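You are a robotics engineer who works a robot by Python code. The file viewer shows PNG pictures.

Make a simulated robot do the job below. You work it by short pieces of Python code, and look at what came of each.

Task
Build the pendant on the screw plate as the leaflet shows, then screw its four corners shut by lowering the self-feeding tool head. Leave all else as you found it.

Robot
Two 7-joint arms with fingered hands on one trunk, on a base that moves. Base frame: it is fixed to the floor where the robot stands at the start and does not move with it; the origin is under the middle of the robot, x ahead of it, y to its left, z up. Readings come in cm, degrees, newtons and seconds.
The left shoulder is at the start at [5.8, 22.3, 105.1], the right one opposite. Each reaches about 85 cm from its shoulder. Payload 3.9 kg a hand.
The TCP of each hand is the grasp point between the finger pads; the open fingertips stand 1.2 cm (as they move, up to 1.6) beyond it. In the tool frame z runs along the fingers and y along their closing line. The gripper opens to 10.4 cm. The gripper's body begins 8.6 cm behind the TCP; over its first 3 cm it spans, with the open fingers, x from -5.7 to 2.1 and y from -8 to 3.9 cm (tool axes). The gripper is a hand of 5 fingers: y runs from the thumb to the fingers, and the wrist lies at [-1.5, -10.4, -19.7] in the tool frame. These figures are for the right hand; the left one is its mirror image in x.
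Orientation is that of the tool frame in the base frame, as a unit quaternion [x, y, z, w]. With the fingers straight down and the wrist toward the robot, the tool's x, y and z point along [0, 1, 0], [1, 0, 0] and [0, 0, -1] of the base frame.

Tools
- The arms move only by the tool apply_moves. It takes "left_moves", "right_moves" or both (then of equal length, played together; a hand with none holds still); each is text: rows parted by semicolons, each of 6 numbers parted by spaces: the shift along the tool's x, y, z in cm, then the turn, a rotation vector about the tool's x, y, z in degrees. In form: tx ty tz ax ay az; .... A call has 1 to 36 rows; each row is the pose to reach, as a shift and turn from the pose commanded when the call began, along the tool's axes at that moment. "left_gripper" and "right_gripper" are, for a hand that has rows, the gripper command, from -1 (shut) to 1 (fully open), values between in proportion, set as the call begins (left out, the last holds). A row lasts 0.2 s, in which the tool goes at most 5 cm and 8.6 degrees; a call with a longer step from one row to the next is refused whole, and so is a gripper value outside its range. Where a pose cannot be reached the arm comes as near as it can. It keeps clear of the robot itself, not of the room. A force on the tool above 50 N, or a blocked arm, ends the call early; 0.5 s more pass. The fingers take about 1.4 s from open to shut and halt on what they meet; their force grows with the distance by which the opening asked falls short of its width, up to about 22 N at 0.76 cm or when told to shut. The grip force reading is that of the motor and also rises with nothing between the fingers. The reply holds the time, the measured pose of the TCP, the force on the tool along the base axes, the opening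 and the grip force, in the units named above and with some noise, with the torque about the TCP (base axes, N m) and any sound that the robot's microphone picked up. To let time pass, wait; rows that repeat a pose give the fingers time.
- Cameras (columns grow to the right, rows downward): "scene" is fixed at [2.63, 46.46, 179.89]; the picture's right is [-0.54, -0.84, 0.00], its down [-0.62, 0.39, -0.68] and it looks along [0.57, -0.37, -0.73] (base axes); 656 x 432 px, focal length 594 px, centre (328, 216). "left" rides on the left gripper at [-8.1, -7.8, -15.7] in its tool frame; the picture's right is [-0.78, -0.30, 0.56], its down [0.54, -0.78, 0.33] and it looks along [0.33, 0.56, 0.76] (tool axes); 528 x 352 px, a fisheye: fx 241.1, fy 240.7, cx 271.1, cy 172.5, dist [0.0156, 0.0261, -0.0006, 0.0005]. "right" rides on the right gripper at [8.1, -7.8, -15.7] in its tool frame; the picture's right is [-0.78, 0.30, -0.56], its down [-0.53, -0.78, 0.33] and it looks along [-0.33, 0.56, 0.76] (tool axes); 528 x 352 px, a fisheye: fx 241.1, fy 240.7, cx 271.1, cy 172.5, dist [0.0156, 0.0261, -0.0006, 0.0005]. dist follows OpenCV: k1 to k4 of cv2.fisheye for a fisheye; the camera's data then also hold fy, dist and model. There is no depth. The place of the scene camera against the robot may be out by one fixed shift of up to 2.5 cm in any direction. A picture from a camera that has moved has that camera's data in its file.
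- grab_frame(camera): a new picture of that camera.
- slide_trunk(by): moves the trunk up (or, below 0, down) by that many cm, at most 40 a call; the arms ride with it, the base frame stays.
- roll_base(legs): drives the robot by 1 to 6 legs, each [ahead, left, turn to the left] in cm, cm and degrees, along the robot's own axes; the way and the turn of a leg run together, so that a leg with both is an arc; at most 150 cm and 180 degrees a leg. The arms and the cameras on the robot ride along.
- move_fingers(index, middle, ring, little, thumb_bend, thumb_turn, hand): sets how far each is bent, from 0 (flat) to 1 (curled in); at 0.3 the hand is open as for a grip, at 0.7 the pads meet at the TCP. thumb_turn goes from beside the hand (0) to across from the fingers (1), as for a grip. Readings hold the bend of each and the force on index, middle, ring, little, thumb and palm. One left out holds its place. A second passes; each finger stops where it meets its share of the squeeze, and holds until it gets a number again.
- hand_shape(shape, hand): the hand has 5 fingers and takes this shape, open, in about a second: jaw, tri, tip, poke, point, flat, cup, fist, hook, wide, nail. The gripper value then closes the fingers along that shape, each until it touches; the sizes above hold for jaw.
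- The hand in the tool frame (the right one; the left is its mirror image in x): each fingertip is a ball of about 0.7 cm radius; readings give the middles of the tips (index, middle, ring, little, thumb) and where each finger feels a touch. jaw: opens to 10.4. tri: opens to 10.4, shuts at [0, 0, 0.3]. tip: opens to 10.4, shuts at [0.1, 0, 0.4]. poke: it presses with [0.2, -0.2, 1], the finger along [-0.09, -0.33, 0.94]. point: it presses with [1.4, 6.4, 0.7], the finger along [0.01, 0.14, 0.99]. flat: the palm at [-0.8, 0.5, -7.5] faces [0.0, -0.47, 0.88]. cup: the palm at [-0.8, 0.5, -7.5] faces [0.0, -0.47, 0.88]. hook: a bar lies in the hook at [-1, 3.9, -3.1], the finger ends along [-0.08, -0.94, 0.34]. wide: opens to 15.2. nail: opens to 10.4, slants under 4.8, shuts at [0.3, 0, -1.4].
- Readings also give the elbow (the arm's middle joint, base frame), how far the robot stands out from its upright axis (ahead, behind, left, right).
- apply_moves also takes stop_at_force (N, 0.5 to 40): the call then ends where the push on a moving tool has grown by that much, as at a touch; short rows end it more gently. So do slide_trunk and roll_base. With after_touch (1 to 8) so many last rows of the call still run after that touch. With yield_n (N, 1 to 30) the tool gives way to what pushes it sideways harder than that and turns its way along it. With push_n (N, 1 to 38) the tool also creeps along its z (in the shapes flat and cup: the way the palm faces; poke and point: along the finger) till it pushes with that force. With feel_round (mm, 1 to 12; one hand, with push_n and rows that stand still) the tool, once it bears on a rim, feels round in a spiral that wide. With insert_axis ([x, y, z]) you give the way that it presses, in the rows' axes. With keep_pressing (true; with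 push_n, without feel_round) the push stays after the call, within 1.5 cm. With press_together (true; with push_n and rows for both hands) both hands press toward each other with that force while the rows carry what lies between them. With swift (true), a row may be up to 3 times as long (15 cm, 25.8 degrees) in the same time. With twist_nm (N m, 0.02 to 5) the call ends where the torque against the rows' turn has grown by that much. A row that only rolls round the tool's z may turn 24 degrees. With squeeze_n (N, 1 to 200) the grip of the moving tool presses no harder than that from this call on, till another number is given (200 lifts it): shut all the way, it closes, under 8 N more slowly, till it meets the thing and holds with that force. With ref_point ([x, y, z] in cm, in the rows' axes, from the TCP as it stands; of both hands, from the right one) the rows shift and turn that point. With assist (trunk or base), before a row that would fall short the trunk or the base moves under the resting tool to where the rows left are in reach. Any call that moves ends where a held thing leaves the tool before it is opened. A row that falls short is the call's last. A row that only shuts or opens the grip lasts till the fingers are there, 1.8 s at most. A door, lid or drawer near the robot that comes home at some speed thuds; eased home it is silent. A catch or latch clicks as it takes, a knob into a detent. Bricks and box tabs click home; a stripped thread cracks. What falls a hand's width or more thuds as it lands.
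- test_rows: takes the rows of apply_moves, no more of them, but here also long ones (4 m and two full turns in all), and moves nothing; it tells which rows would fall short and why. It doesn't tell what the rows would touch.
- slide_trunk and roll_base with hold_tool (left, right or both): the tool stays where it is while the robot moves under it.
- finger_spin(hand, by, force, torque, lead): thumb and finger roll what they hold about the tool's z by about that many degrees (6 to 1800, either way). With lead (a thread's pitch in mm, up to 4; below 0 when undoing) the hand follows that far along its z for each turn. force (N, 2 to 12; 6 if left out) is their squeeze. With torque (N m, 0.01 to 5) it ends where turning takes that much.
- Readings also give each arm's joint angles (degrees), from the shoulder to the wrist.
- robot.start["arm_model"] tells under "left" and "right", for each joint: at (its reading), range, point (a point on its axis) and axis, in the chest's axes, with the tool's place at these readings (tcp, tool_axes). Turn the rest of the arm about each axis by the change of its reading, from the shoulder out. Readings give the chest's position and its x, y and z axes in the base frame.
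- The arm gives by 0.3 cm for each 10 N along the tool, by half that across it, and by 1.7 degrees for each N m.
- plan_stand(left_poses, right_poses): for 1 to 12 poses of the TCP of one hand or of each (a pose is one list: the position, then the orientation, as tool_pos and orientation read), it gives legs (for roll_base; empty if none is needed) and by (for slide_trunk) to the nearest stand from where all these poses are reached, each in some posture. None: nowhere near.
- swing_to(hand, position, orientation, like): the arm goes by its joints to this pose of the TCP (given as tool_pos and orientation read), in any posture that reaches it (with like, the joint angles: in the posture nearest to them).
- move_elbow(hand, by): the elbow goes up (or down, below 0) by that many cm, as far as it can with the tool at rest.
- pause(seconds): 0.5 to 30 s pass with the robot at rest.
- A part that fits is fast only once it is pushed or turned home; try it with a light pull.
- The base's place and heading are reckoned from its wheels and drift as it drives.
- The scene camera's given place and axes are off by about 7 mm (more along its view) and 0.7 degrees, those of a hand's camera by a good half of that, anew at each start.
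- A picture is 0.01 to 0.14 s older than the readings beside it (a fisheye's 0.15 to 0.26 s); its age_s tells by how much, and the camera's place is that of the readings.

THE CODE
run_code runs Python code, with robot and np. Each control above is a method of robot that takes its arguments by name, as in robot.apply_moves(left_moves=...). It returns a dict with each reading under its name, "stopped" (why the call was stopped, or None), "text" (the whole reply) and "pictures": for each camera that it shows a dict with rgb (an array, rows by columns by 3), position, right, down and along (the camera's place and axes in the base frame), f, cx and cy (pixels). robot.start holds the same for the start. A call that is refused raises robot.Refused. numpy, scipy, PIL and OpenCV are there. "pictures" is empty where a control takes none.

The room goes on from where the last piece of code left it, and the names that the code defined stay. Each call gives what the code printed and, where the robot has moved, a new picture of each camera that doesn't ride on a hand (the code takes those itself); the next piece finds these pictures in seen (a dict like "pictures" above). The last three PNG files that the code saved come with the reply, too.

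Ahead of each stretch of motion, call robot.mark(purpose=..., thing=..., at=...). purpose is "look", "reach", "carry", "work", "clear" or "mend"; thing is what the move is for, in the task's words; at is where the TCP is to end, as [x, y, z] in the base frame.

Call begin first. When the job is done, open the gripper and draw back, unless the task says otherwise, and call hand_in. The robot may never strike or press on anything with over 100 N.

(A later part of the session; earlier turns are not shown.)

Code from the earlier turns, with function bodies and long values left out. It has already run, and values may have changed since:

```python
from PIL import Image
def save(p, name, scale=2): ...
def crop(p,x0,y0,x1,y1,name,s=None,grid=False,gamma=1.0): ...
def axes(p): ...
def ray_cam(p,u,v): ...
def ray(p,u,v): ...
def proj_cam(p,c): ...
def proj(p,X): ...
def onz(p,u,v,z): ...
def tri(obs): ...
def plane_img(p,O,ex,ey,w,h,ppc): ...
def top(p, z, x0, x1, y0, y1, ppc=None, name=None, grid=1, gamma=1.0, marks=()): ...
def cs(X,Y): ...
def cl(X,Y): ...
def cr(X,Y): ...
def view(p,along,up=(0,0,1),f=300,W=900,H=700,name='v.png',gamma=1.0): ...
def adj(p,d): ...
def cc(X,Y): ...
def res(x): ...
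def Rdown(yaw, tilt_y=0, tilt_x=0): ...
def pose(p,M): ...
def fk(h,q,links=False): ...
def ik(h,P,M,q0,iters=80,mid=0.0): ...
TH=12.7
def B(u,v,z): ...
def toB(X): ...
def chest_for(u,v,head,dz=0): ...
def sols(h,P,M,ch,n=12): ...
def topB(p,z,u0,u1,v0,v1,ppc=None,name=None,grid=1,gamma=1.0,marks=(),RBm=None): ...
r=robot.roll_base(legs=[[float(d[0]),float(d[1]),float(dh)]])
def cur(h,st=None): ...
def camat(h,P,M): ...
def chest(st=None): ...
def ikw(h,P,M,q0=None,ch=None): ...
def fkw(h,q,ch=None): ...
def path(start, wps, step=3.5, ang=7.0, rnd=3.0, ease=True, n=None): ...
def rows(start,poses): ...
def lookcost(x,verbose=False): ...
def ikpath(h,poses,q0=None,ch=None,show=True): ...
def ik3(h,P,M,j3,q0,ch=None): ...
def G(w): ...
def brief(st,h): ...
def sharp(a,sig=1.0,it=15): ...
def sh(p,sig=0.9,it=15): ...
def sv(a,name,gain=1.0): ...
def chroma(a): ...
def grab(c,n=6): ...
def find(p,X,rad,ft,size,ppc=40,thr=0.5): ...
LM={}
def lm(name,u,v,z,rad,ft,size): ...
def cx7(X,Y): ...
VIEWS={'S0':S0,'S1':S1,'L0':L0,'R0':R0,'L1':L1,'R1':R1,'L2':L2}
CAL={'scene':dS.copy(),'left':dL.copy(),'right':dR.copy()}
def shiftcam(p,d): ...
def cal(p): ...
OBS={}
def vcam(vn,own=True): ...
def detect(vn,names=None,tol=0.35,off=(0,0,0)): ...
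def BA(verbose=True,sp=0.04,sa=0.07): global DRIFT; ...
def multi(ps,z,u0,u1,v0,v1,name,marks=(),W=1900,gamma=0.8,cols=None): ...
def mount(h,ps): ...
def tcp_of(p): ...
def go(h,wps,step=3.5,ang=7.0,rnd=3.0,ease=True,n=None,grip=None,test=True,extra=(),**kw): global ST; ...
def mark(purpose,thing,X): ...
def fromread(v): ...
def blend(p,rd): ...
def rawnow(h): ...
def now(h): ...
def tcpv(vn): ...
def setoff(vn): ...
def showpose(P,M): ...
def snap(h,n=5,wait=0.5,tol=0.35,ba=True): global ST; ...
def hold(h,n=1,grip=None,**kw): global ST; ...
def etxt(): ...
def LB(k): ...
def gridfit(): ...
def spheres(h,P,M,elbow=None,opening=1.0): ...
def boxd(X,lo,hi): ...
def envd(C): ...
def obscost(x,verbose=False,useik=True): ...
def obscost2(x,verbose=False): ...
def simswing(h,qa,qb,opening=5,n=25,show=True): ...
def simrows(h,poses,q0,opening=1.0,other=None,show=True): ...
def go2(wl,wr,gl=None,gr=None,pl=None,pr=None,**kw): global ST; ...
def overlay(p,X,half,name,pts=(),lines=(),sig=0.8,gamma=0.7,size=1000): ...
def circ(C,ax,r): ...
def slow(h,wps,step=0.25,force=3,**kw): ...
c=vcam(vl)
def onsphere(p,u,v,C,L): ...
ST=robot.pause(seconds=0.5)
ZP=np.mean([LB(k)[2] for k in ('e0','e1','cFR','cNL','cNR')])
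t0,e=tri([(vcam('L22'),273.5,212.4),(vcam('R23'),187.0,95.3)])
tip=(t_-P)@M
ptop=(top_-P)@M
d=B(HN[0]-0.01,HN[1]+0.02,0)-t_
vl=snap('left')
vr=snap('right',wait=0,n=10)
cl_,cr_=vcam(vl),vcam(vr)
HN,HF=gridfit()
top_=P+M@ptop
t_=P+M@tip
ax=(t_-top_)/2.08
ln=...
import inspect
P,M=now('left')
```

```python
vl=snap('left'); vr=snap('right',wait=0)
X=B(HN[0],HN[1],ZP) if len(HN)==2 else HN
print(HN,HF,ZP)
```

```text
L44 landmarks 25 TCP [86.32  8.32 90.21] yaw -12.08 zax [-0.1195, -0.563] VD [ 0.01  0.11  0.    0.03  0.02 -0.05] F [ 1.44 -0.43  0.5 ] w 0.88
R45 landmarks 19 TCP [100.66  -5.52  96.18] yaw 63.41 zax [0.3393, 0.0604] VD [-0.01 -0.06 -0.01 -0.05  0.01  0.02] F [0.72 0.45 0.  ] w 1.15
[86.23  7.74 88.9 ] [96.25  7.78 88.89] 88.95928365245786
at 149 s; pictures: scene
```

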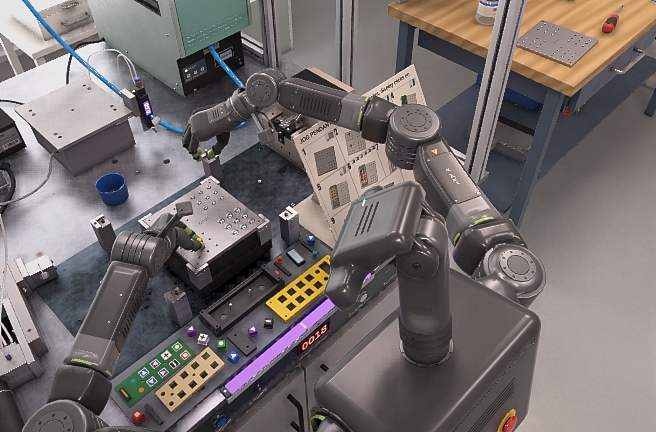

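```python
def pinmodel(H,z0):
    C=B(H[0],H[1],z0); return [circ(C,[0,0,1],0.59),circ(C+[0,0,1.3],[0,0,1],0.59)]
a=overlay(vcam(vl),B(HN[0],HN[1],ZP+0.6),32,None,lines=pinmodel(HN,ZP),size=800)
b=overlay(vcam(vr),B(HN[0],HN[1],ZP+0.6),28,None,lines=pinmodel(HN,ZP),size=800)
Image.fromarray(np.hstack([a,b])).save('a.png')
a=overlay(vcam(vl),B(HN[0],HN[1],ZP+0.6),32,None,size=800)
b=overlay(vcam(vr),B(HN[0],HN[1],ZP+0.6),28,None,size=800)
Image.fromarray(np.hstack([a,b])).save('b.png')
print(ST['text'])
```

```text
time: 148.9
left_tool_pos: [82.49, 27.13, 90.27]
left_orientation: [0.67, 0.678, -0.212, 0.216]
left_contact_force: [1.5, -0.1, 0.5]
left_mean force: [0.13, 0.17, 1.23]
left_ft_torque: [-0.02, 0.01, 0.01]
left_grip_width: 0.88
left_grasp_force: 4.1
left_shape: tip
left_bend: [0.66, 0.99, 1.0, 1.0, 0.66, 1.0]
left_finger forces: [4.5, 0.1, 0.0, 0.1, 4.1, 0.0]
left_fingertips: [[-0.14, 1.02, 0.41], [0.87, -0.24, -5.72], [2.48, -0.52, -6.44], [3.52, -0.65, -7.05], [-0.06, -1.05, 0.12]]
left_touch: [[0.1, 0.72, 0.51], -, -, -, [-0.16, -0.63, 0.48]]
left_joint angles: [91.9, 35.3, -77.5, 93.0, 76.3, -49.3, 59.1]
left_elbow: [48.48, 58.81, 101.85]
right_tool_pos: [99.34, 16.63, 96.17]
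right_orientation: [0.134, 0.975, 0.089, 0.151]
right_contact_force: [0.6, 0.6, 0.0]
right_mean force: [0.07, -0.11, 0.09]
right_ft_torque: [0.01, 0.01, 0.02]
right_grip_width: 1.15
right_grasp_force: 0.0
right_shape: jaw
right_bend: [0.65, 0.66, 0.65, 0.65, 0.65, 1.0]
right_finger forces: [0.0, 0.0, 0.0, 0.0, 0.0, 0.0]
right_fingertips: [[0.55, 1.29, 0.4], [-1.1, 1.27, 0.43], [-2.69, 1.46, -0.01], [-4.29, 1.63, -1.19], [0.07, -1.41, 0.32]]
right_joint angles: [109.6, 25.7, -94.6, 51.3, 120.2, -48.1, -50.0]
right_elbow: [66.86, -13.52, 109.87]
trunk travel left (down, up): [-17.4, 21.8]
robot x, y, heading: [23.97, 12.88, 12.1]
stands out: [79.1, 42.3, 46.9, 41.4]
chest position: [26.55, 13.43, 105.6]
chest axes: [[0.9623, 0.211, -0.1718], [-0.2142, 0.9768, 0.0], [0.1679, 0.0368, 0.9851]]
at 149 s; pictures: a.png, b.png
```

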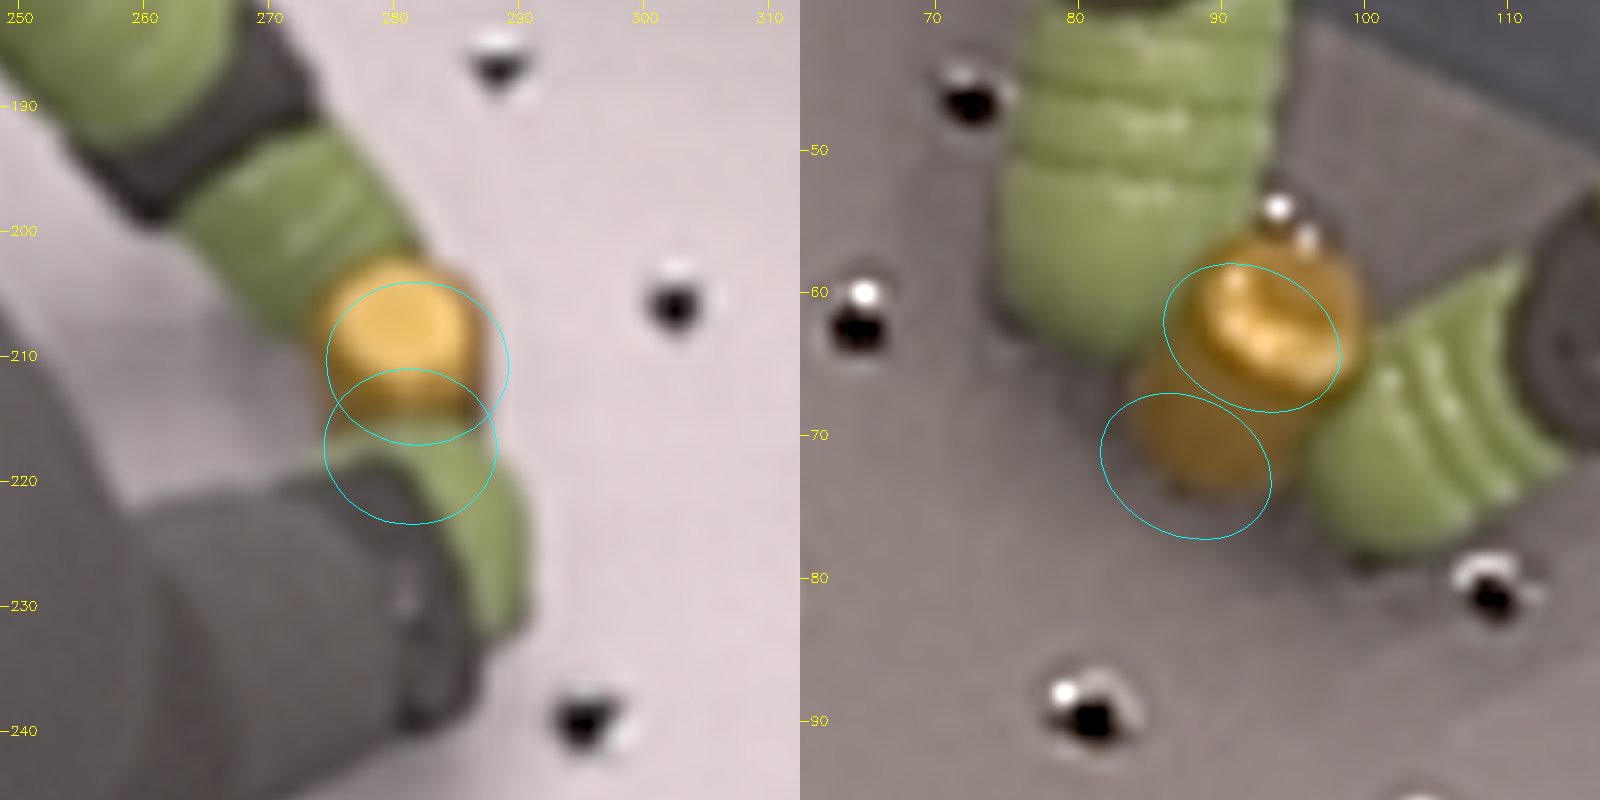

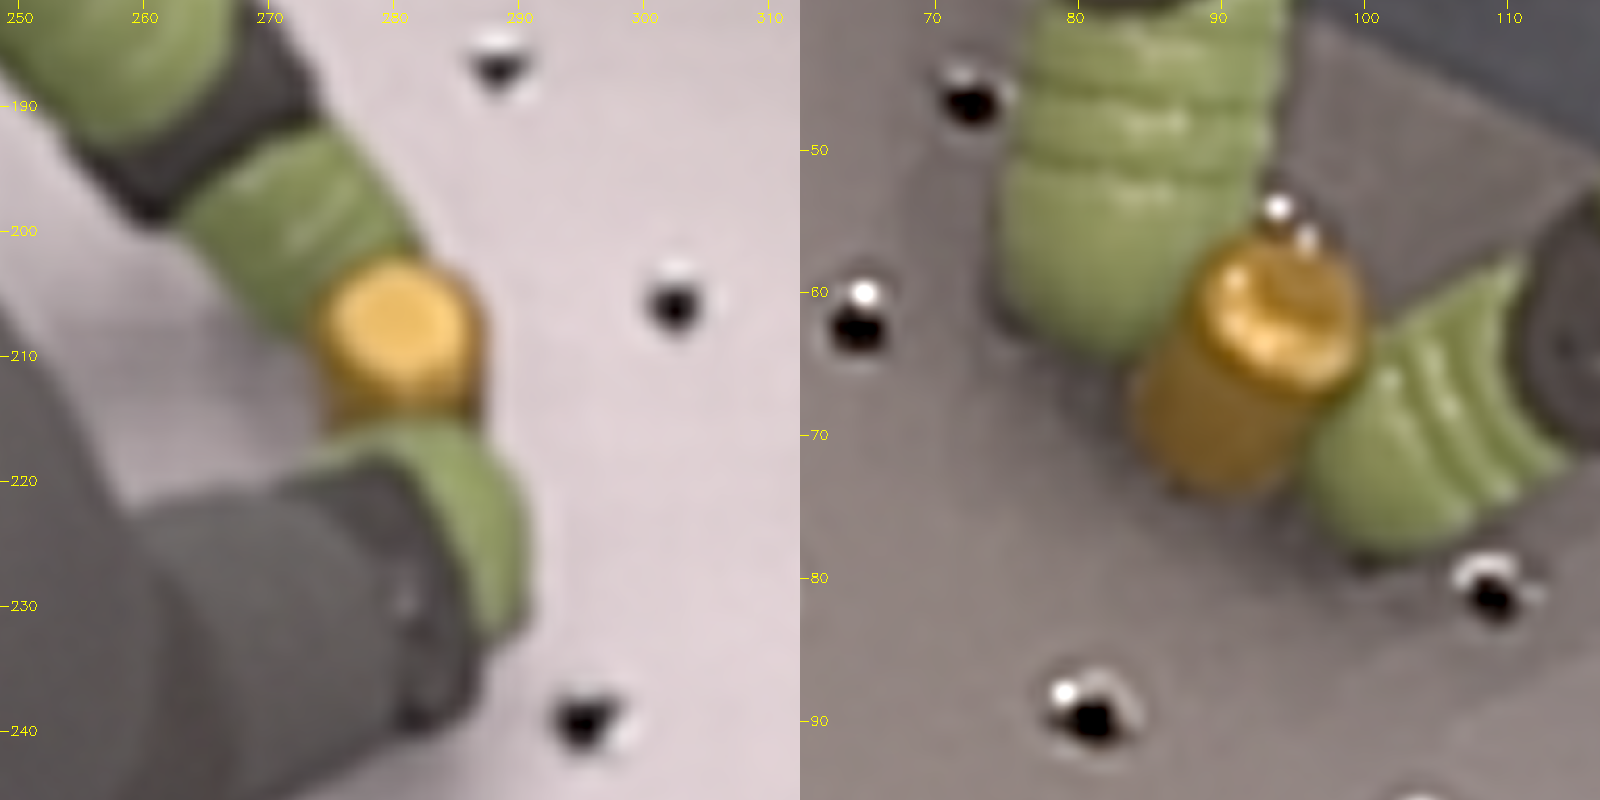

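```python
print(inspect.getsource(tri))
r=tri([(vcam(vl),(280.5,207.3)),(vcam(vr),(94.4,61.3))]); print(r, toB(r[0]) if isinstance(r,tuple) else toB(r))
a=overlay(vcam(vl),B(HF[0],HF[1],ZP+0.6),32,None,lines=pinmodel(HF,ZP),size=700)
b=overlay(vcam(vr),B(HF[0],HF[1],ZP+0.6),28,None,lines=pinmodel(HF,ZP),size=700)
c=overlay(vcam(vl),B(HN[0],HN[1],ZP+0.6),32,None,lines=pinmodel(HN,ZP+0.35),size=700)
d=overlay(vcam(vr),B(HN[0],HN[1],ZP+0.6),28,None,lines=pinmodel(HN,ZP+0.35),size=700)
Image.fromarray(np.vstack([np.hstack([a,b]),np.hstack([c,d])])).save('a.png')
```

```text
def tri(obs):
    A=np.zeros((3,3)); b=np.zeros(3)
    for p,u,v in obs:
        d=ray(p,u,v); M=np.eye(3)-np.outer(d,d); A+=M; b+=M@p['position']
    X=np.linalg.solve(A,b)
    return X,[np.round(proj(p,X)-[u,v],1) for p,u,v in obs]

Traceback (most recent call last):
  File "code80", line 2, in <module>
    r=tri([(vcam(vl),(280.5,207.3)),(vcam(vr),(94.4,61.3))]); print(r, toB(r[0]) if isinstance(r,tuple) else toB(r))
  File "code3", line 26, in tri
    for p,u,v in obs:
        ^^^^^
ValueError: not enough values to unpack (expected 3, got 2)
at 149 s; pictures: none, as the robot has not moved
```

```python
r=tri([(vcam(vl),280.5,207.3),(vcam(vr),94.4,61.3)]); print(toB(r[0]),r[1])
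a=overlay(vcam(vl),B(HF[0],HF[1],ZP+0.6),32,None,lines=pinmodel(HF,ZP),size=600)
b=overlay(vcam(vr),B(HF[0],HF[1],ZP+0.6),28,None,lines=pinmodel(HF,ZP),size=600)
c=overlay(vcam(vl),B(HN[0],HN[1],ZP+0.6),32,None,lines=pinmodel(HN,ZP+0.35),size=600)
d=overlay(vcam(vr),B(HN[0],HN[1],ZP+0.6),28,None,lines=pinmodel(HN,ZP+0.35),size=600)
Image.fromarray(np.vstack([np.hstack([a,b]),np.hstack([c,d])])).save('a.png')
```

```text
[86.37  7.77 90.56] [array([0.3, 0.4]), array([ 0.4, -0. ])]
at 149 s; pictures: a.png
```

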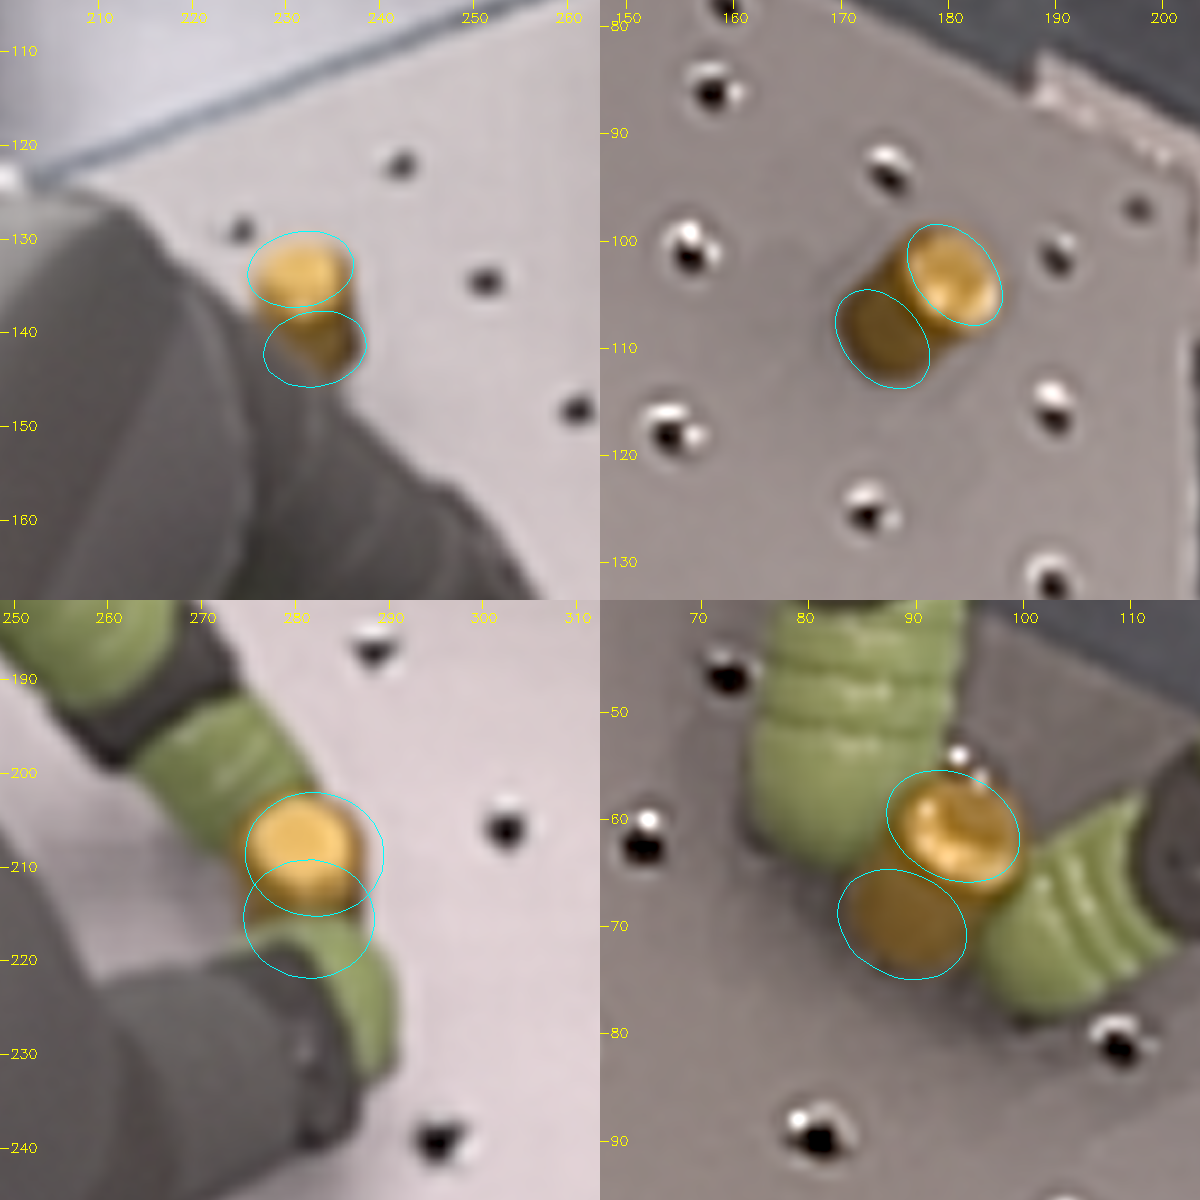

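```python
P,M=now('left')
mark('clear','near brass pin',P+B(-0.12,0,3))
P1=P+B(-0.12,0,0.05)
go('left',[(P1,M)],n=1,extra=[(P1,M)]*3+[(P1+[0,0,0.5],M),(P1+[0,0,1.5],M),(P1+[0,0,3],M)],grip=G(2.6))
vr=snap('right',wait=0.5)
vl=snap('left',wait=0)
a=overlay(vcam(vl),B(HN[0],HN[1],ZP+0.6),32,None,lines=pinmodel(HN,ZP),size=800)
b=overlay(vcam(vr),B(HN[0],HN[1],ZP+0.6),28,None,lines=pinmodel(HN,ZP),size=800)
Image.fromarray(np.hstack([a,b])).save('a.png')
```

```text
left t 150.8 B [86.14  8.34 93.23] yaw -12.0 zax [-0.12 -0.56 -0.82] F [-0.28 -0.35 -0.1 ] T [ 0.03 -0.02  0.05] w 2.61 gf 0.1 ff [0.1, 0.0, 0.0, 0.1, 0.0, 0.0]
   q [94.4, 35.1, -75.7, 93.1, 78.4, -52.5, 59.3] elbow [ 60.37  46.95 102.94] tips [-0.02, 1.81, 0.36] [-0.05, -1.99, 0.31] stopped: None
["left joints allow a turn about the tool's z of: [110.0, -120.0]"]
R46 landmarks 21 TCP [100.68  -5.54  96.17] yaw 63.38 zax [0.3391, 0.0601] VD [-0.01 -0.04  0.   -0.02  0.01  0.  ] F [ 0.2  -0.04 -0.1 ] w 1.15
L47 landmarks 22 TCP [86.15  8.28 93.25] yaw -12.08 zax [-0.1182, -0.5637] VD [ 0.01 -0.04  0.04 -0.01 -0.   -0.02] F [-0.17  0.14 -0.5 ] w 2.8
at 151 s; pictures: scene, a.png
```

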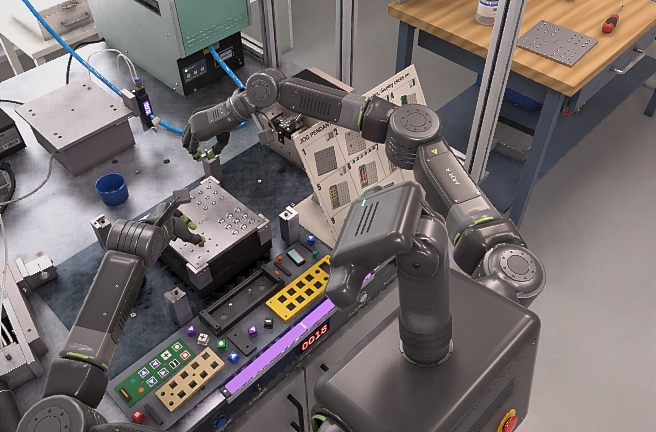

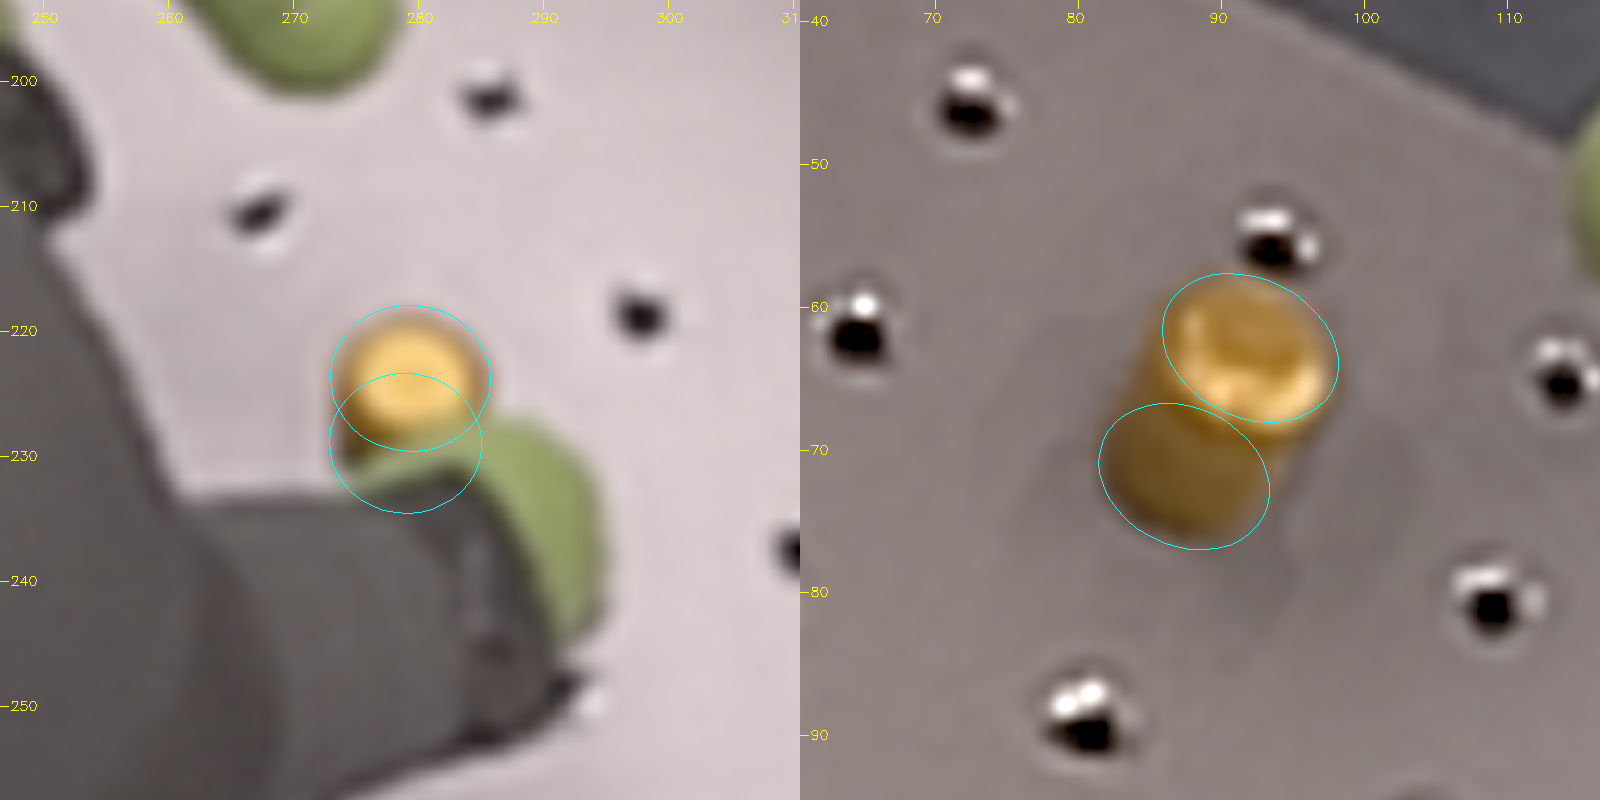

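```python
LM['h11']['gone']=True
for vn in VIEWS:
    p=vcam(vn); print(vn,toB(p['position']),np.round(toB(p['along']),2),len(OBS.get(vn,{})))
for k in LM: print(k,LB(k),LM[k].get('gone',''),sum(k in OBS[v] for v in OBS))
```

```text
S0 [ 12.29  44.43 180.91] [ 0.48 -0.48 -0.73] 64
S1 [ 12.29  44.43 180.91] [ 0.48 -0.48 -0.73] 69
L0 [ 45.17  17.88 110.56] [ 0.61  0.2  -0.77] 58
R0 [ 46.16 -10.45 118.35] [ 0.47 -0.45 -0.76] 28
L1 [ 67.39  34.76 110.54] [ 0.55  0.33 -0.77] 23
R1 [ 74.49   7.29 118.31] [ 0.55 -0.34 -0.76] 50
L2 [ 59.26  14.72 107.2 ] [ 0.62 -0.15 -0.77] 48
L3 [ 57.53  14.23 100.75] [ 0.62 -0.16 -0.77] 0
L4 [ 57.55  14.26 100.75] [ 0.62 -0.16 -0.77] 29
L5 [57.5  14.26 99.41] [ 0.62 -0.16 -0.77] 45
L6 [57.52 14.01 99.39] [ 0.62 -0.15 -0.77] 45
L7 [ 85.95   3.04 107.98] [ 0.63  0.12 -0.77] 18
L8 [ 85.97   3.15 107.05] [ 0.63  0.12 -0.76] 17
L9 [ 85.67   3.36 107.02] [ 0.63  0.12 -0.77] 18
L10 [ 85.75   3.33 107.12] [ 0.63  0.12 -0.77] 19
R11 [ 84.96  -9.33 107.45] [ 0.78  0.37 -0.51] 21
L12 [ 86.16   3.   107.05] [ 0.63  0.12 -0.77] 17
R13 [ 84.93  -9.32 107.48] [ 0.78  0.37 -0.51] 20
L14 [ 86.1    3.   106.93] [ 0.63  0.12 -0.76] 17
R15 [ 84.9   -9.29 107.47] [ 0.78  0.37 -0.51] 20
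L16 [ 86.14   2.96 106.22] [ 0.63  0.12 -0.77] 0
R17 [ 84.96  -9.27 107.48] [ 0.78  0.37 -0.51] 0
L18 [ 84.97   6.23 109.26] [ 0.63  0.13 -0.77] 24
S2 [ 12.29  44.43 180.91] [ 0.48 -0.48 -0.73] 0
L19 [ 58.31   5.47 101.2 ] [ 0.5   0.4  -0.77] 30
L20 [57.08  5.17 98.7 ] [ 0.55  0.41 -0.73] 26
L21 [57.1   5.18 98.74] [ 0.55  0.41 -0.73] 26
L22 [ 84.64   4.71 106.73] [ 0.69  0.04 -0.73] 18
R23 [ 84.96  -9.32 107.46] [ 0.78  0.37 -0.51] 21
L24 [ 84.58   4.46 105.7 ] [ 0.69  0.04 -0.73] 16
R25 [ 84.92  -9.31 107.49] [ 0.78  0.37 -0.51] 20
L26 [ 84.42  10.63 110.46] [ 0.64  0.07 -0.77] 24
R27 [ 84.95  -9.26 107.48] [ 0.78  0.37 -0.51] 23
S3 [ 12.29  44.43 180.91] [ 0.48 -0.48 -0.73] 60
L28 [ 85.46  10.17 107.05] [ 0.62  0.19 -0.76] 23
R29 [ 84.95  -9.26 107.48] [ 0.78  0.37 -0.51] 23
L30 [85.51 10.64 98.99] [ 0.62  0.19 -0.76] 21
L31 [85.67 10.85 97.69] [ 0.61  0.19 -0.77] 21
L32 [ 80.22   5.21 106.88] [ 0.62 -0.18 -0.76] 22
R33 [ 84.96  -9.34 107.47] [ 0.78  0.37 -0.51] 17
L34 [ 80.26   5.23 106.26] [ 0.62 -0.19 -0.76] 19
R35 [ 84.95  -9.33 107.48] [ 0.78  0.37 -0.51] 19
L36 [71.7   2.75 97.14] [ 0.98 -0.1  -0.17] 21
R37 [ 84.95  -9.33 107.47] [ 0.78  0.37 -0.51] 0
L38 [71.94  2.53 92.66] [ 0.98 -0.09 -0.17] 12
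L39 [71.96  2.5  92.71] [ 0.98 -0.09 -0.17] 13
L40 [ 79.26  12.66 108.7 ] [ 0.51 -0.28 -0.82] 24
R41 [ 84.91  -9.23 107.48] [ 0.78  0.37 -0.51] 20
L42 [ 79.05  12.66 107.83] [ 0.5  -0.28 -0.82] 25
R43 [ 84.91  -9.23 107.49] [ 0.78  0.37 -0.51] 19
L44 [ 79.12  12.7  107.8 ] [ 0.5  -0.28 -0.82] 25
R45 [ 84.9   -9.22 107.49] [ 0.78  0.37 -0.51] 19
R46 [ 84.91  -9.23 107.48] [ 0.78  0.37 -0.51] 21
L47 [ 78.92  12.67 110.83] [ 0.5  -0.28 -0.82] 22
h00 [83.92  9.94 88.92]  40
h01 [83.93  7.75 88.92]  45
h02 [83.94  5.55 88.91]  43
h10 [86.24  9.94 88.91]  39
h11 [86.24  7.76 88.91] True 38
h12 [86.24  5.56 88.91]  44
h20 [88.53  9.95 88.9 ]  38
h21 [88.54  7.75 88.9 ]  40
h22 [88.54  5.57 88.89]  41
h30 [93.94  9.96 88.89]  36
h31 [93.96  7.78 88.88]  33
h32 [93.95  5.58 88.9 ]  36
h40 [96.27  9.97 88.89]  20
h41 [96.24  7.8  88.89] True 10
h42 [96.25  5.59 88.9 ]  37
h50 [98.57  9.99 88.87]  20
h51 [98.56  7.78 88.9 ]  20
h52 [98.58  5.6  88.88]  36
cNL [82.8  11.26 88.96]  38
cNR [82.85 -4.74 88.97]  28
cFL [99.6  11.31 88.96]  20
cs00 [68.32  2.33 82.37]  13
cs01 [65.72  2.35 82.38]  13
cs10 [68.3  -0.17 82.38]  17
cs11 [65.7  -0.15 82.38]  13
cs20 [68.28 -2.66 82.38]  17
cs21 [65.68 -2.65 82.38]  16
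cs30 [68.25 -5.17 82.38]  17
cs31 [65.65 -5.15 82.38]  16
covA [69.35  4.51 82.39]  13
covB [64.75  4.56 82.38]  13
covC [ 69.2  -11.46  82.4 ]  14
covD [ 64.6  -11.42  82.41]  9
covR1 [68.24 -7.47 82.38]  17
covR2 [65.63 -7.44 82.39]  16
pcbgreen [75.1  23.41 81.31]  10
pcbred [72.51 23.37 81.31]  11
pcbor [72.37 33.16 81.31]  4
pcbteal [74.97 33.2  81.34]  5
kblack [66.03  8.01 83.07]  13
kpurp1 [75.34 19.52 83.07]  7
kpurp2 [66.8  11.24 83.07]  13
kwhite [72.2  19.14 83.09]  7
kgreen [68.62 17.51 83.05]  9
kblue1 [64.96 17.53 83.06]  8
kred [67.95 36.38 83.07]  3
kblue2 [ 75.55 -12.7   83.09]  12
g00 [68.53 28.65 82.25]  5
g01 [65.95 28.64 82.23]  4
g10 [68.53 26.15 82.55]  9
g11 [65.93 26.16 82.53]  6
g20 [68.53 23.68 82.83]  8
g21 [65.92 23.68 82.81]  8
g30 [68.53 21.19 83.1 ]  9
g31 [65.91 21.19 83.11]  7
gr0 [68.54 30.93 82.  ]  4
gr1 [65.94 30.94 81.99]  4
gp0 [67.24 29.84 82.11]  4
gp1 [67.23 24.92 82.69]  8
hp1 [74.05 10.83 83.45]  12
hp2 [74.06  5.9  83.44]  18
hsFL [76.35 15.95 83.78]  11
hsNL [71.75 15.94 83.8 ]  6
hsFR [76.39 -0.04 83.79]  15
hsNR [71.79 -0.05 83.8 ]  17
wash1 [87.81 25.14 80.64]  24
wash2 [99.46 25.16 80.88]  4
e0 [88.51 11.18 88.96]  38
e1 [93.91 11.2  88.97]  35
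cFR [99.7  -4.7  88.95]  35
hold1 [68.8  14.2  81.95]  1
at 151 s; pictures: none, as the robot has not moved
```

```python
multi([vcam('L2'),vcam('L5'),vcam('L19'),vcam('R1')],82.6,68,80,-4,20,'a.png',cols=2,gamma=0.55)
p=vcam('L5'); crop(p,0,0,528,352,'b.png',gamma=0.6)
p=vcam('L20'); crop(p,0,0,528,352,'c.png',gamma=0.6)
```

```text
at 151 s; pictures: a.png, b.png, c.png
```

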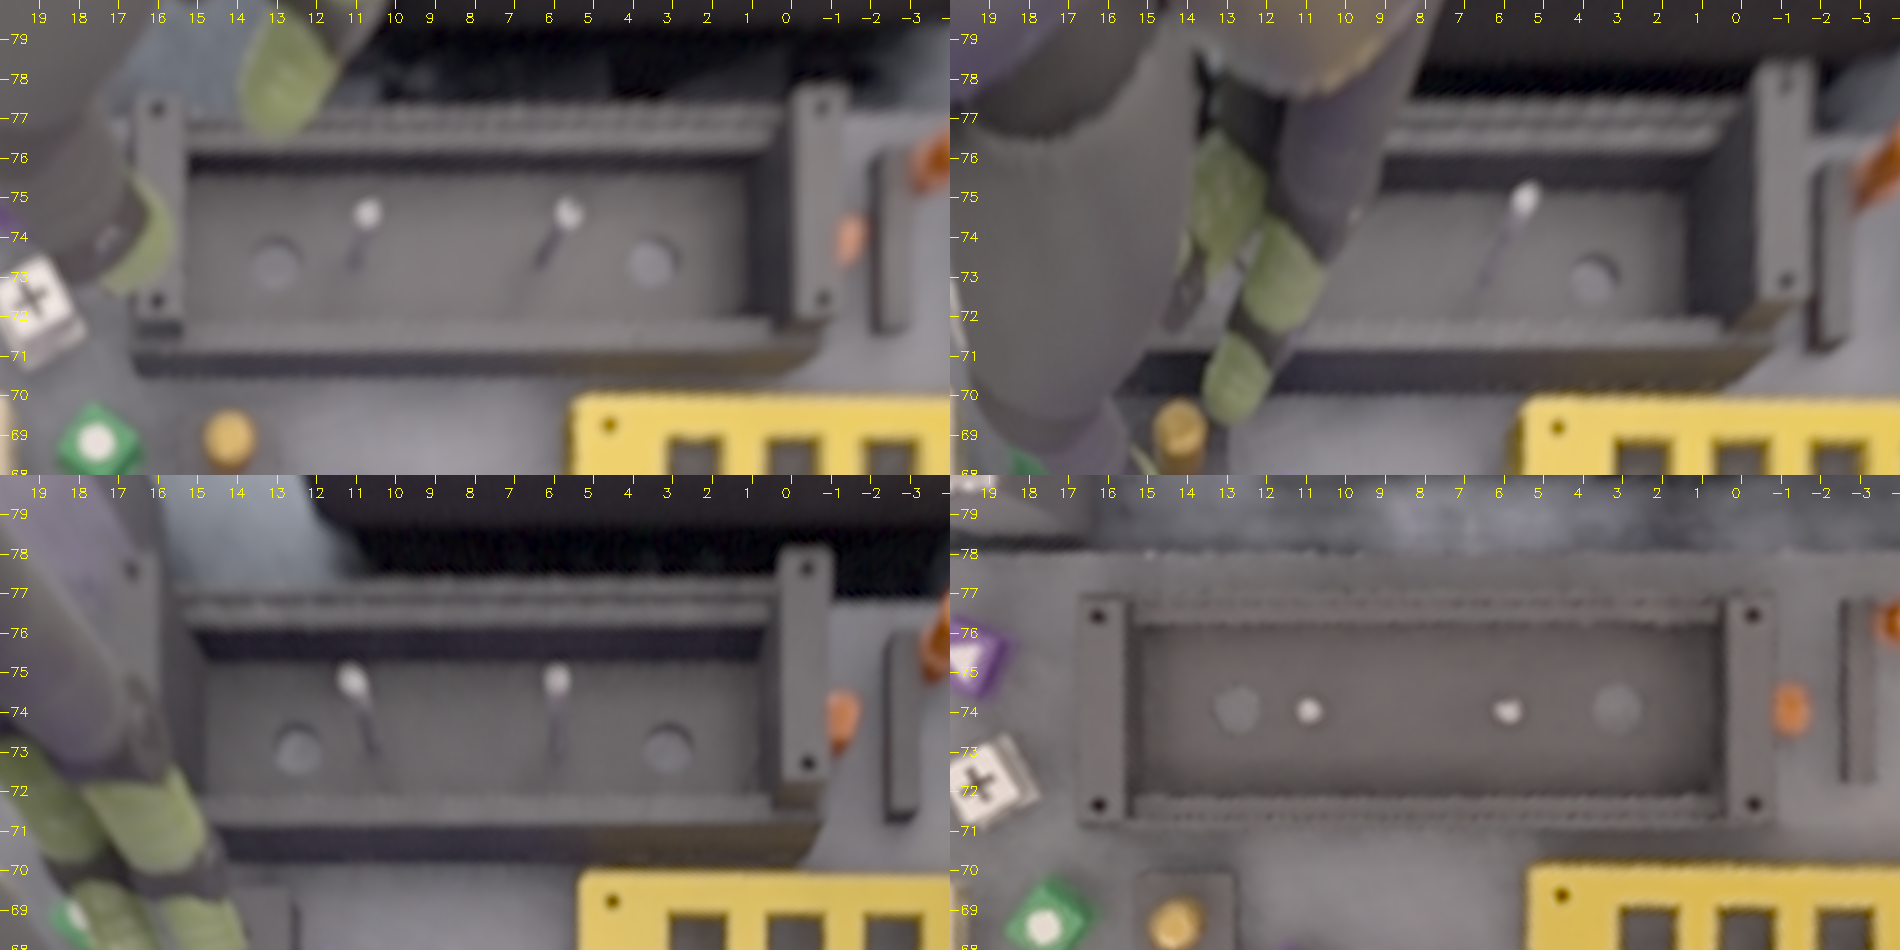

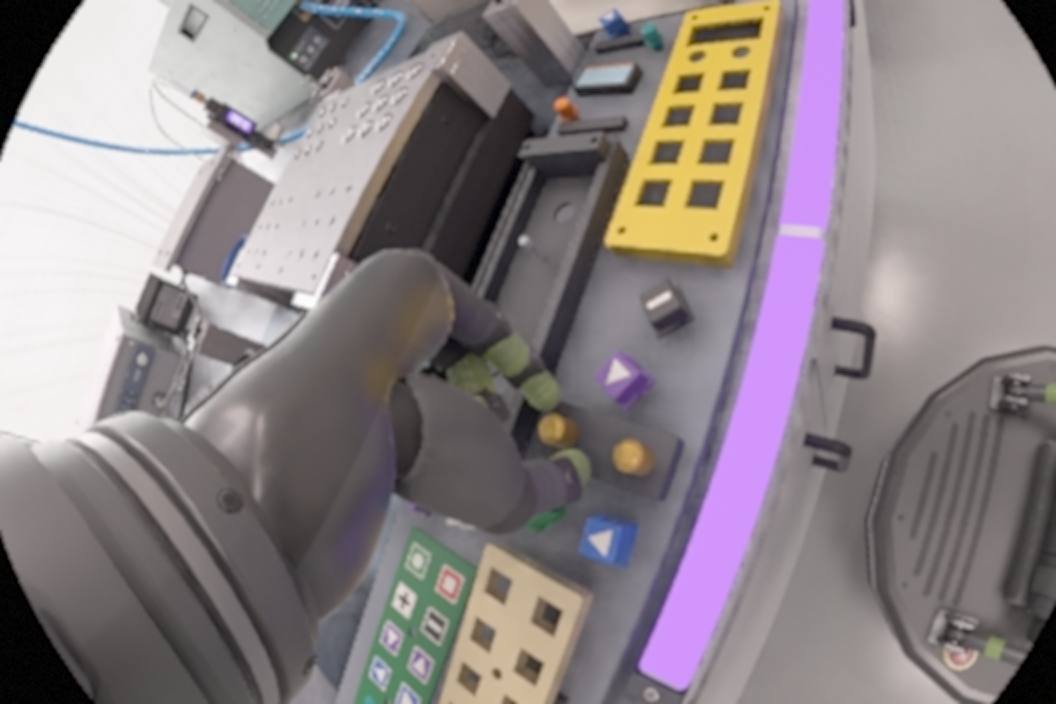

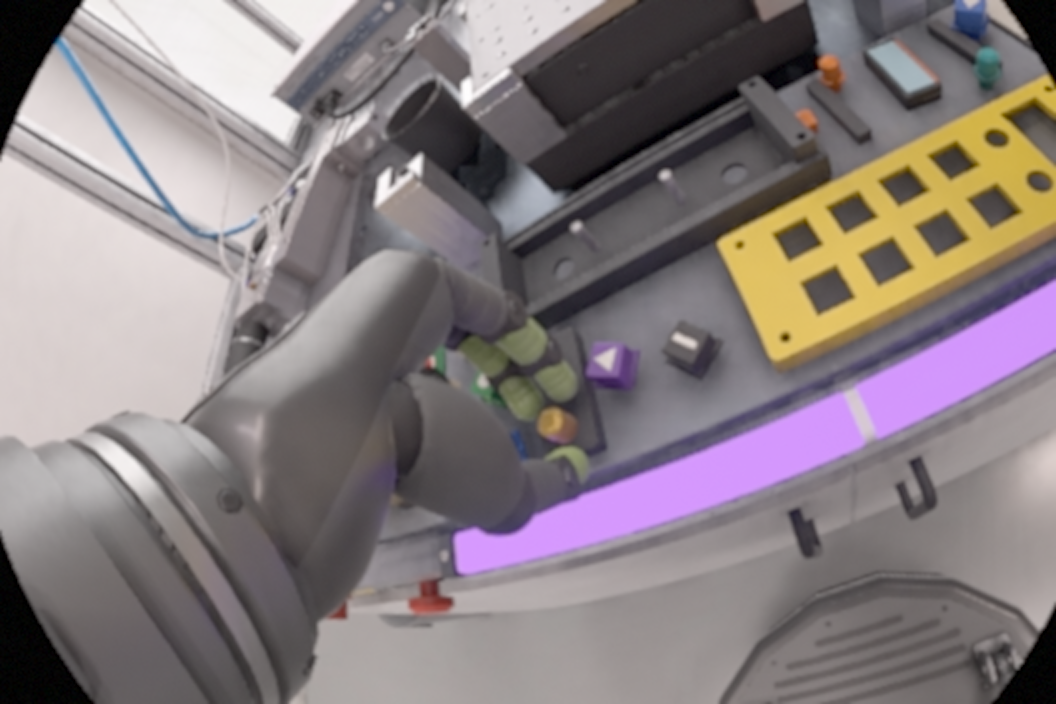

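```python
HC=(LB('hsFL')+LB('hsNL')+LB('hsFR')+LB('hsNR'))/4; print(HC)
d=(LB('hsFL')+LB('hsNL')-LB('hsFR')-LB('hsNR'))/2; print(d,np.degrees(np.arctan2(d[1],d[0])))
HN=LB('h11'); HF=(LB('h40')+LB('h42')+LB('h31')+LB('h51'))/4; print(HN,HF, gridfit())
q0=ST['left_joint angles']
for ty in (0,6,12):
    print('tilt',ty)
    Mg=Rdown(TH,ty); Mp=Rdown(TH-90,ty)
    ps=path(now('left'),[(B(80,8.2,95),Rdown(TH-5,ty-15)),(B(74.07,7.95,90),Mg),(B(74.07,7.95,82.5),Mg)])
    ps2=path(ps[-1],[(B(74.07,7.95,90),Mg),(B(80,7.9,96),Rdown(TH-35,ty)),(B(91.24,7.77,95),Mp),(B(91.24,7.77,90.2),Mp)])
    o=ikpath('left',ps+ps2,q0,show=False)
    print(np.round(o[len(ps)-1][0]),o[len(ps)-1][1]); print(np.round(o[-1][0]),o[-1][1])
    print(robot.test_rows(left_moves=rows(now('left'),(ps+ps2)[::2]))['text'])
```

```text
[74.07  7.95 83.79]
[-0.04 15.99 -0.  ] 90.14901675499856
grid [[86.23512398551634, 7.751101066739224, 88.90875346835051], [96.25712796635113, 7.78274739218021, 88.88843167363757], [2.3063784929475712, 0.006547166608187527, -0.005685774080352976], [0.0032106992553550856, -2.192009684774551, 0.0012551824459470834]] [0.01 0.01 0.01]
[86.24  7.76 88.91] [96.26  7.78 88.89] (array([86.24,  7.75, 88.91]), array([96.26,  7.78, 88.89]))
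tilt 0
[101.  22. -97. 116.  52. -87.  97.] 0.016161342363886794
[100.   6. -73.  35. 109. -81. -61.] 0.0127795201186464
every row is in reach
left fingertips at the last pose, as now bent (base frame): [[87.7, 25.7, 90.8], [88.0, 28.2, 95.9], [89.6, 28.9, 96.8], [90.7, 29.2, 97.4], [86.9, 29.7, 90.9]]
tilt 6
[103.  18. -99. 113.  54. -91.  96.] 0.01807293682486673
[ 99.  12. -75.  48. 106. -74. -58.] 0.010837327879045545
every row is in reach
left fingertips at the last pose, as now bent (base frame): [[87.8, 25.7, 90.8], [87.5, 28.1, 96.0], [89.0, 28.7, 97.1], [90.1, 29.1, 97.8], [86.9, 29.7, 90.9]]
tilt 12
[ 105.   14. -101.  110.   56.  -95.   94.] 0.016512422929950855
[ 99.  16. -77.  57. 104. -68. -55.] 0.010945506845882169
every row is in reach
left fingertips at the last pose, as now bent (base frame): [[87.8, 25.7, 89.8], [87.0, 28.0, 95.0], [88.4, 28.6, 96.2], [89.4, 28.9, 97.0], [86.9, 29.7, 89.9]]
at 151 s; pictures: scene
```

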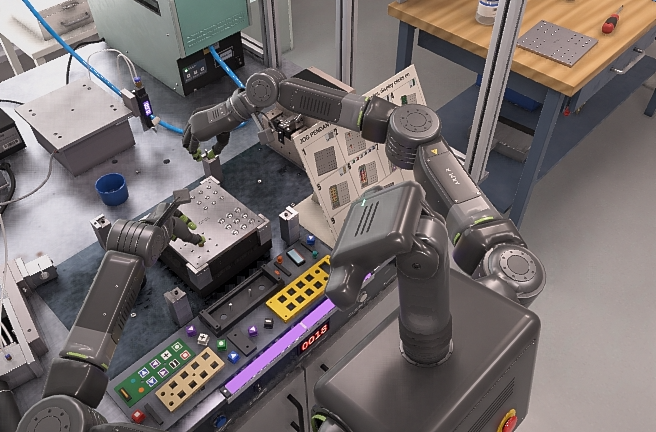

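```python
HN,HF=gridfit()
Mg=Rdown(TH+0.15)
mark('reach','black housing',B(74.07,7.95,82.55))
ST=robot.hand_shape(shape='tri',hand='left'); brief(ST,'left'); print(ST['left_fingertips'])
go('left',[(B(79,8.2,94),Rdown(TH-4,-12)),(B(74.07,7.95,90),Mg),(B(74.07,7.95,85.6),Mg)],grip=G(7.6),squeeze_n=14)
vl=snap('left')
print(ST['left_fingertips'])
crop(vcam(vl),0,0,528,352,'a.png',gamma=0.6)
```

```text
grid [[86.23512398551634, 7.751101066739224, 88.90875346835051], [96.25712796635113, 7.78274739218021, 88.88843167363757], [2.3063784929475712, 0.006547166608187527, -0.005685774080352976], [0.0032106992553550856, -2.192009684774551, 0.0012551824459470834]] [0.01 0.01 0.01]
left t 152.2 B [86.15  8.33 93.22] yaw -12.1 zax [-0.12 -0.56 -0.82] F [ 0.26 -0.67  0.8 ] T [ 0.   -0.04  0.01] w 9.68 gf 0.0 ff [0.0, 0.0, 0.1, 0.0, 0.1, 0.0]
   q [94.4, 35.1, -75.7, 93.1, 78.4, -52.5, 59.3] elbow [ 60.37  46.95 102.94] tips [-0.76, 5.72, 0.34] [0.0, -5.8, 0.18] stopped: None
[[-0.76, 5.72, 0.34], [0.86, 5.45, 0.46], [2.53, -0.68, -5.64], [3.74, -0.77, -6.24], [0.0, -5.8, 0.18]]
left t 154.9 B [74.06  8.05 85.67] yaw -0.1 zax [ 0. -0. -1.] F [ 0.26  0.25 -0.4 ] T [ 0.02 -0.01  0.02] w 7.57 gf 0.0 ff [0.1, 0.0, 0.1, 0.0, 0.0, 0.0]
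   q [105.0, 21.9, -94.2, 116.4, 56.2, -89.4, 96.0] elbow [ 63.75  39.93 107.62] tips [-0.87, 4.51, 0.45] [-0.04, -4.59, 0.31] stopped: None
["left joints allow a turn about the tool's z of: [240.0, -120.0]"]
L48 landmarks 55 TCP [74.08  8.01 85.66] yaw -0.06 zax [0.0015, 0.0003] VD [-0.02 -0.02 -0.    0.01  0.03  0.  ] F [ 0.01 -0.41 -0.6 ] w 7.57
[[-0.87, 4.51, 0.45], [0.88, 4.47, 0.37], [2.47, -0.81, -5.53], [3.74, -0.77, -6.24], [-0.04, -4.59, 0.31]]
at 155 s; pictures: scene, a.png
```

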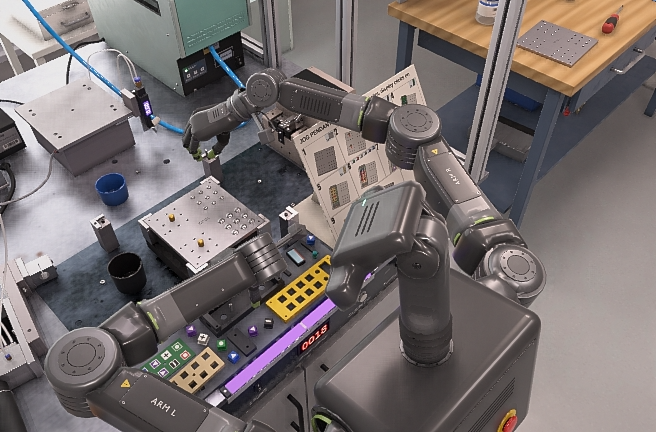

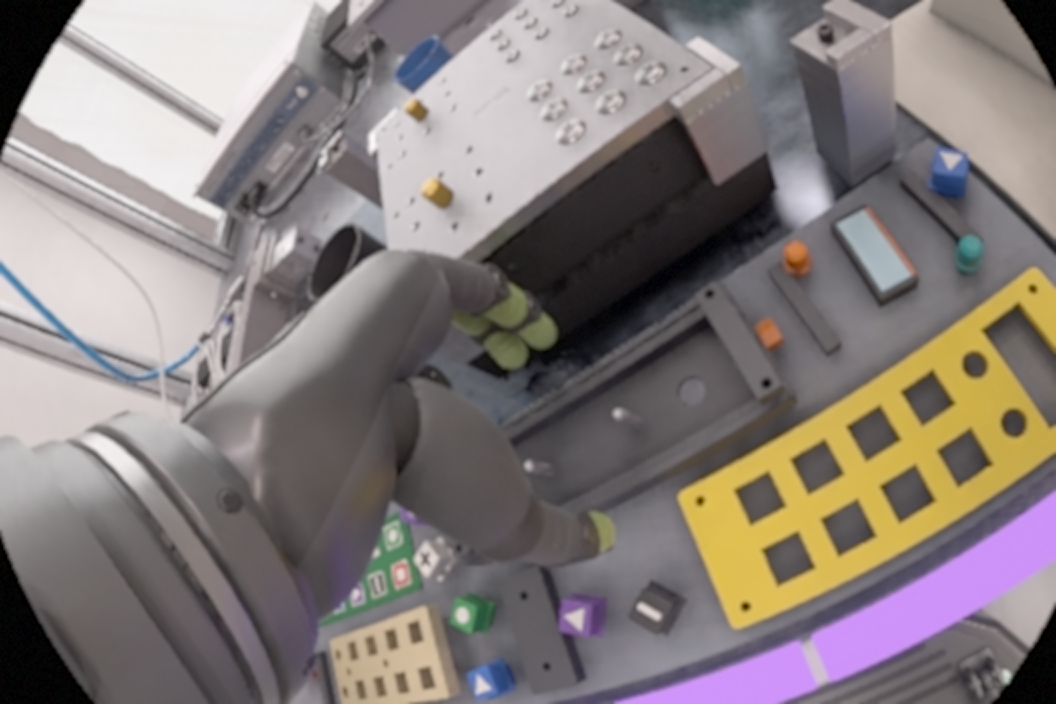

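```python
def rectB(u0,u1,v0,v1,z): return np.array([B(u0,v0,z),B(u0,v1,z),B(u1,v1,z),B(u1,v0,z),B(u0,v0,z)])
def dens(L,n=12): return np.concatenate([np.linspace(L[i],L[i+1],n) for i in range(len(L)-1)])
p=vcam(vl)
Ls=[dens(rectB(71.17,76.97,-0.6,16.5,81.2)),dens(rectB(71.17,76.97,-0.6,16.5,82.6)),dens(np.array([B(78,-13,81.2),B(78,15,81.2)]))]
overlay(p,B(74,4,82),90,'a.png',lines=Ls,size=1200,gamma=0.55)
print(toB(onz(p,330,140,80.6)) if True else '')
```

```text
[80.48  1.69 80.6 ]
at 155 s; pictures: a.png
```

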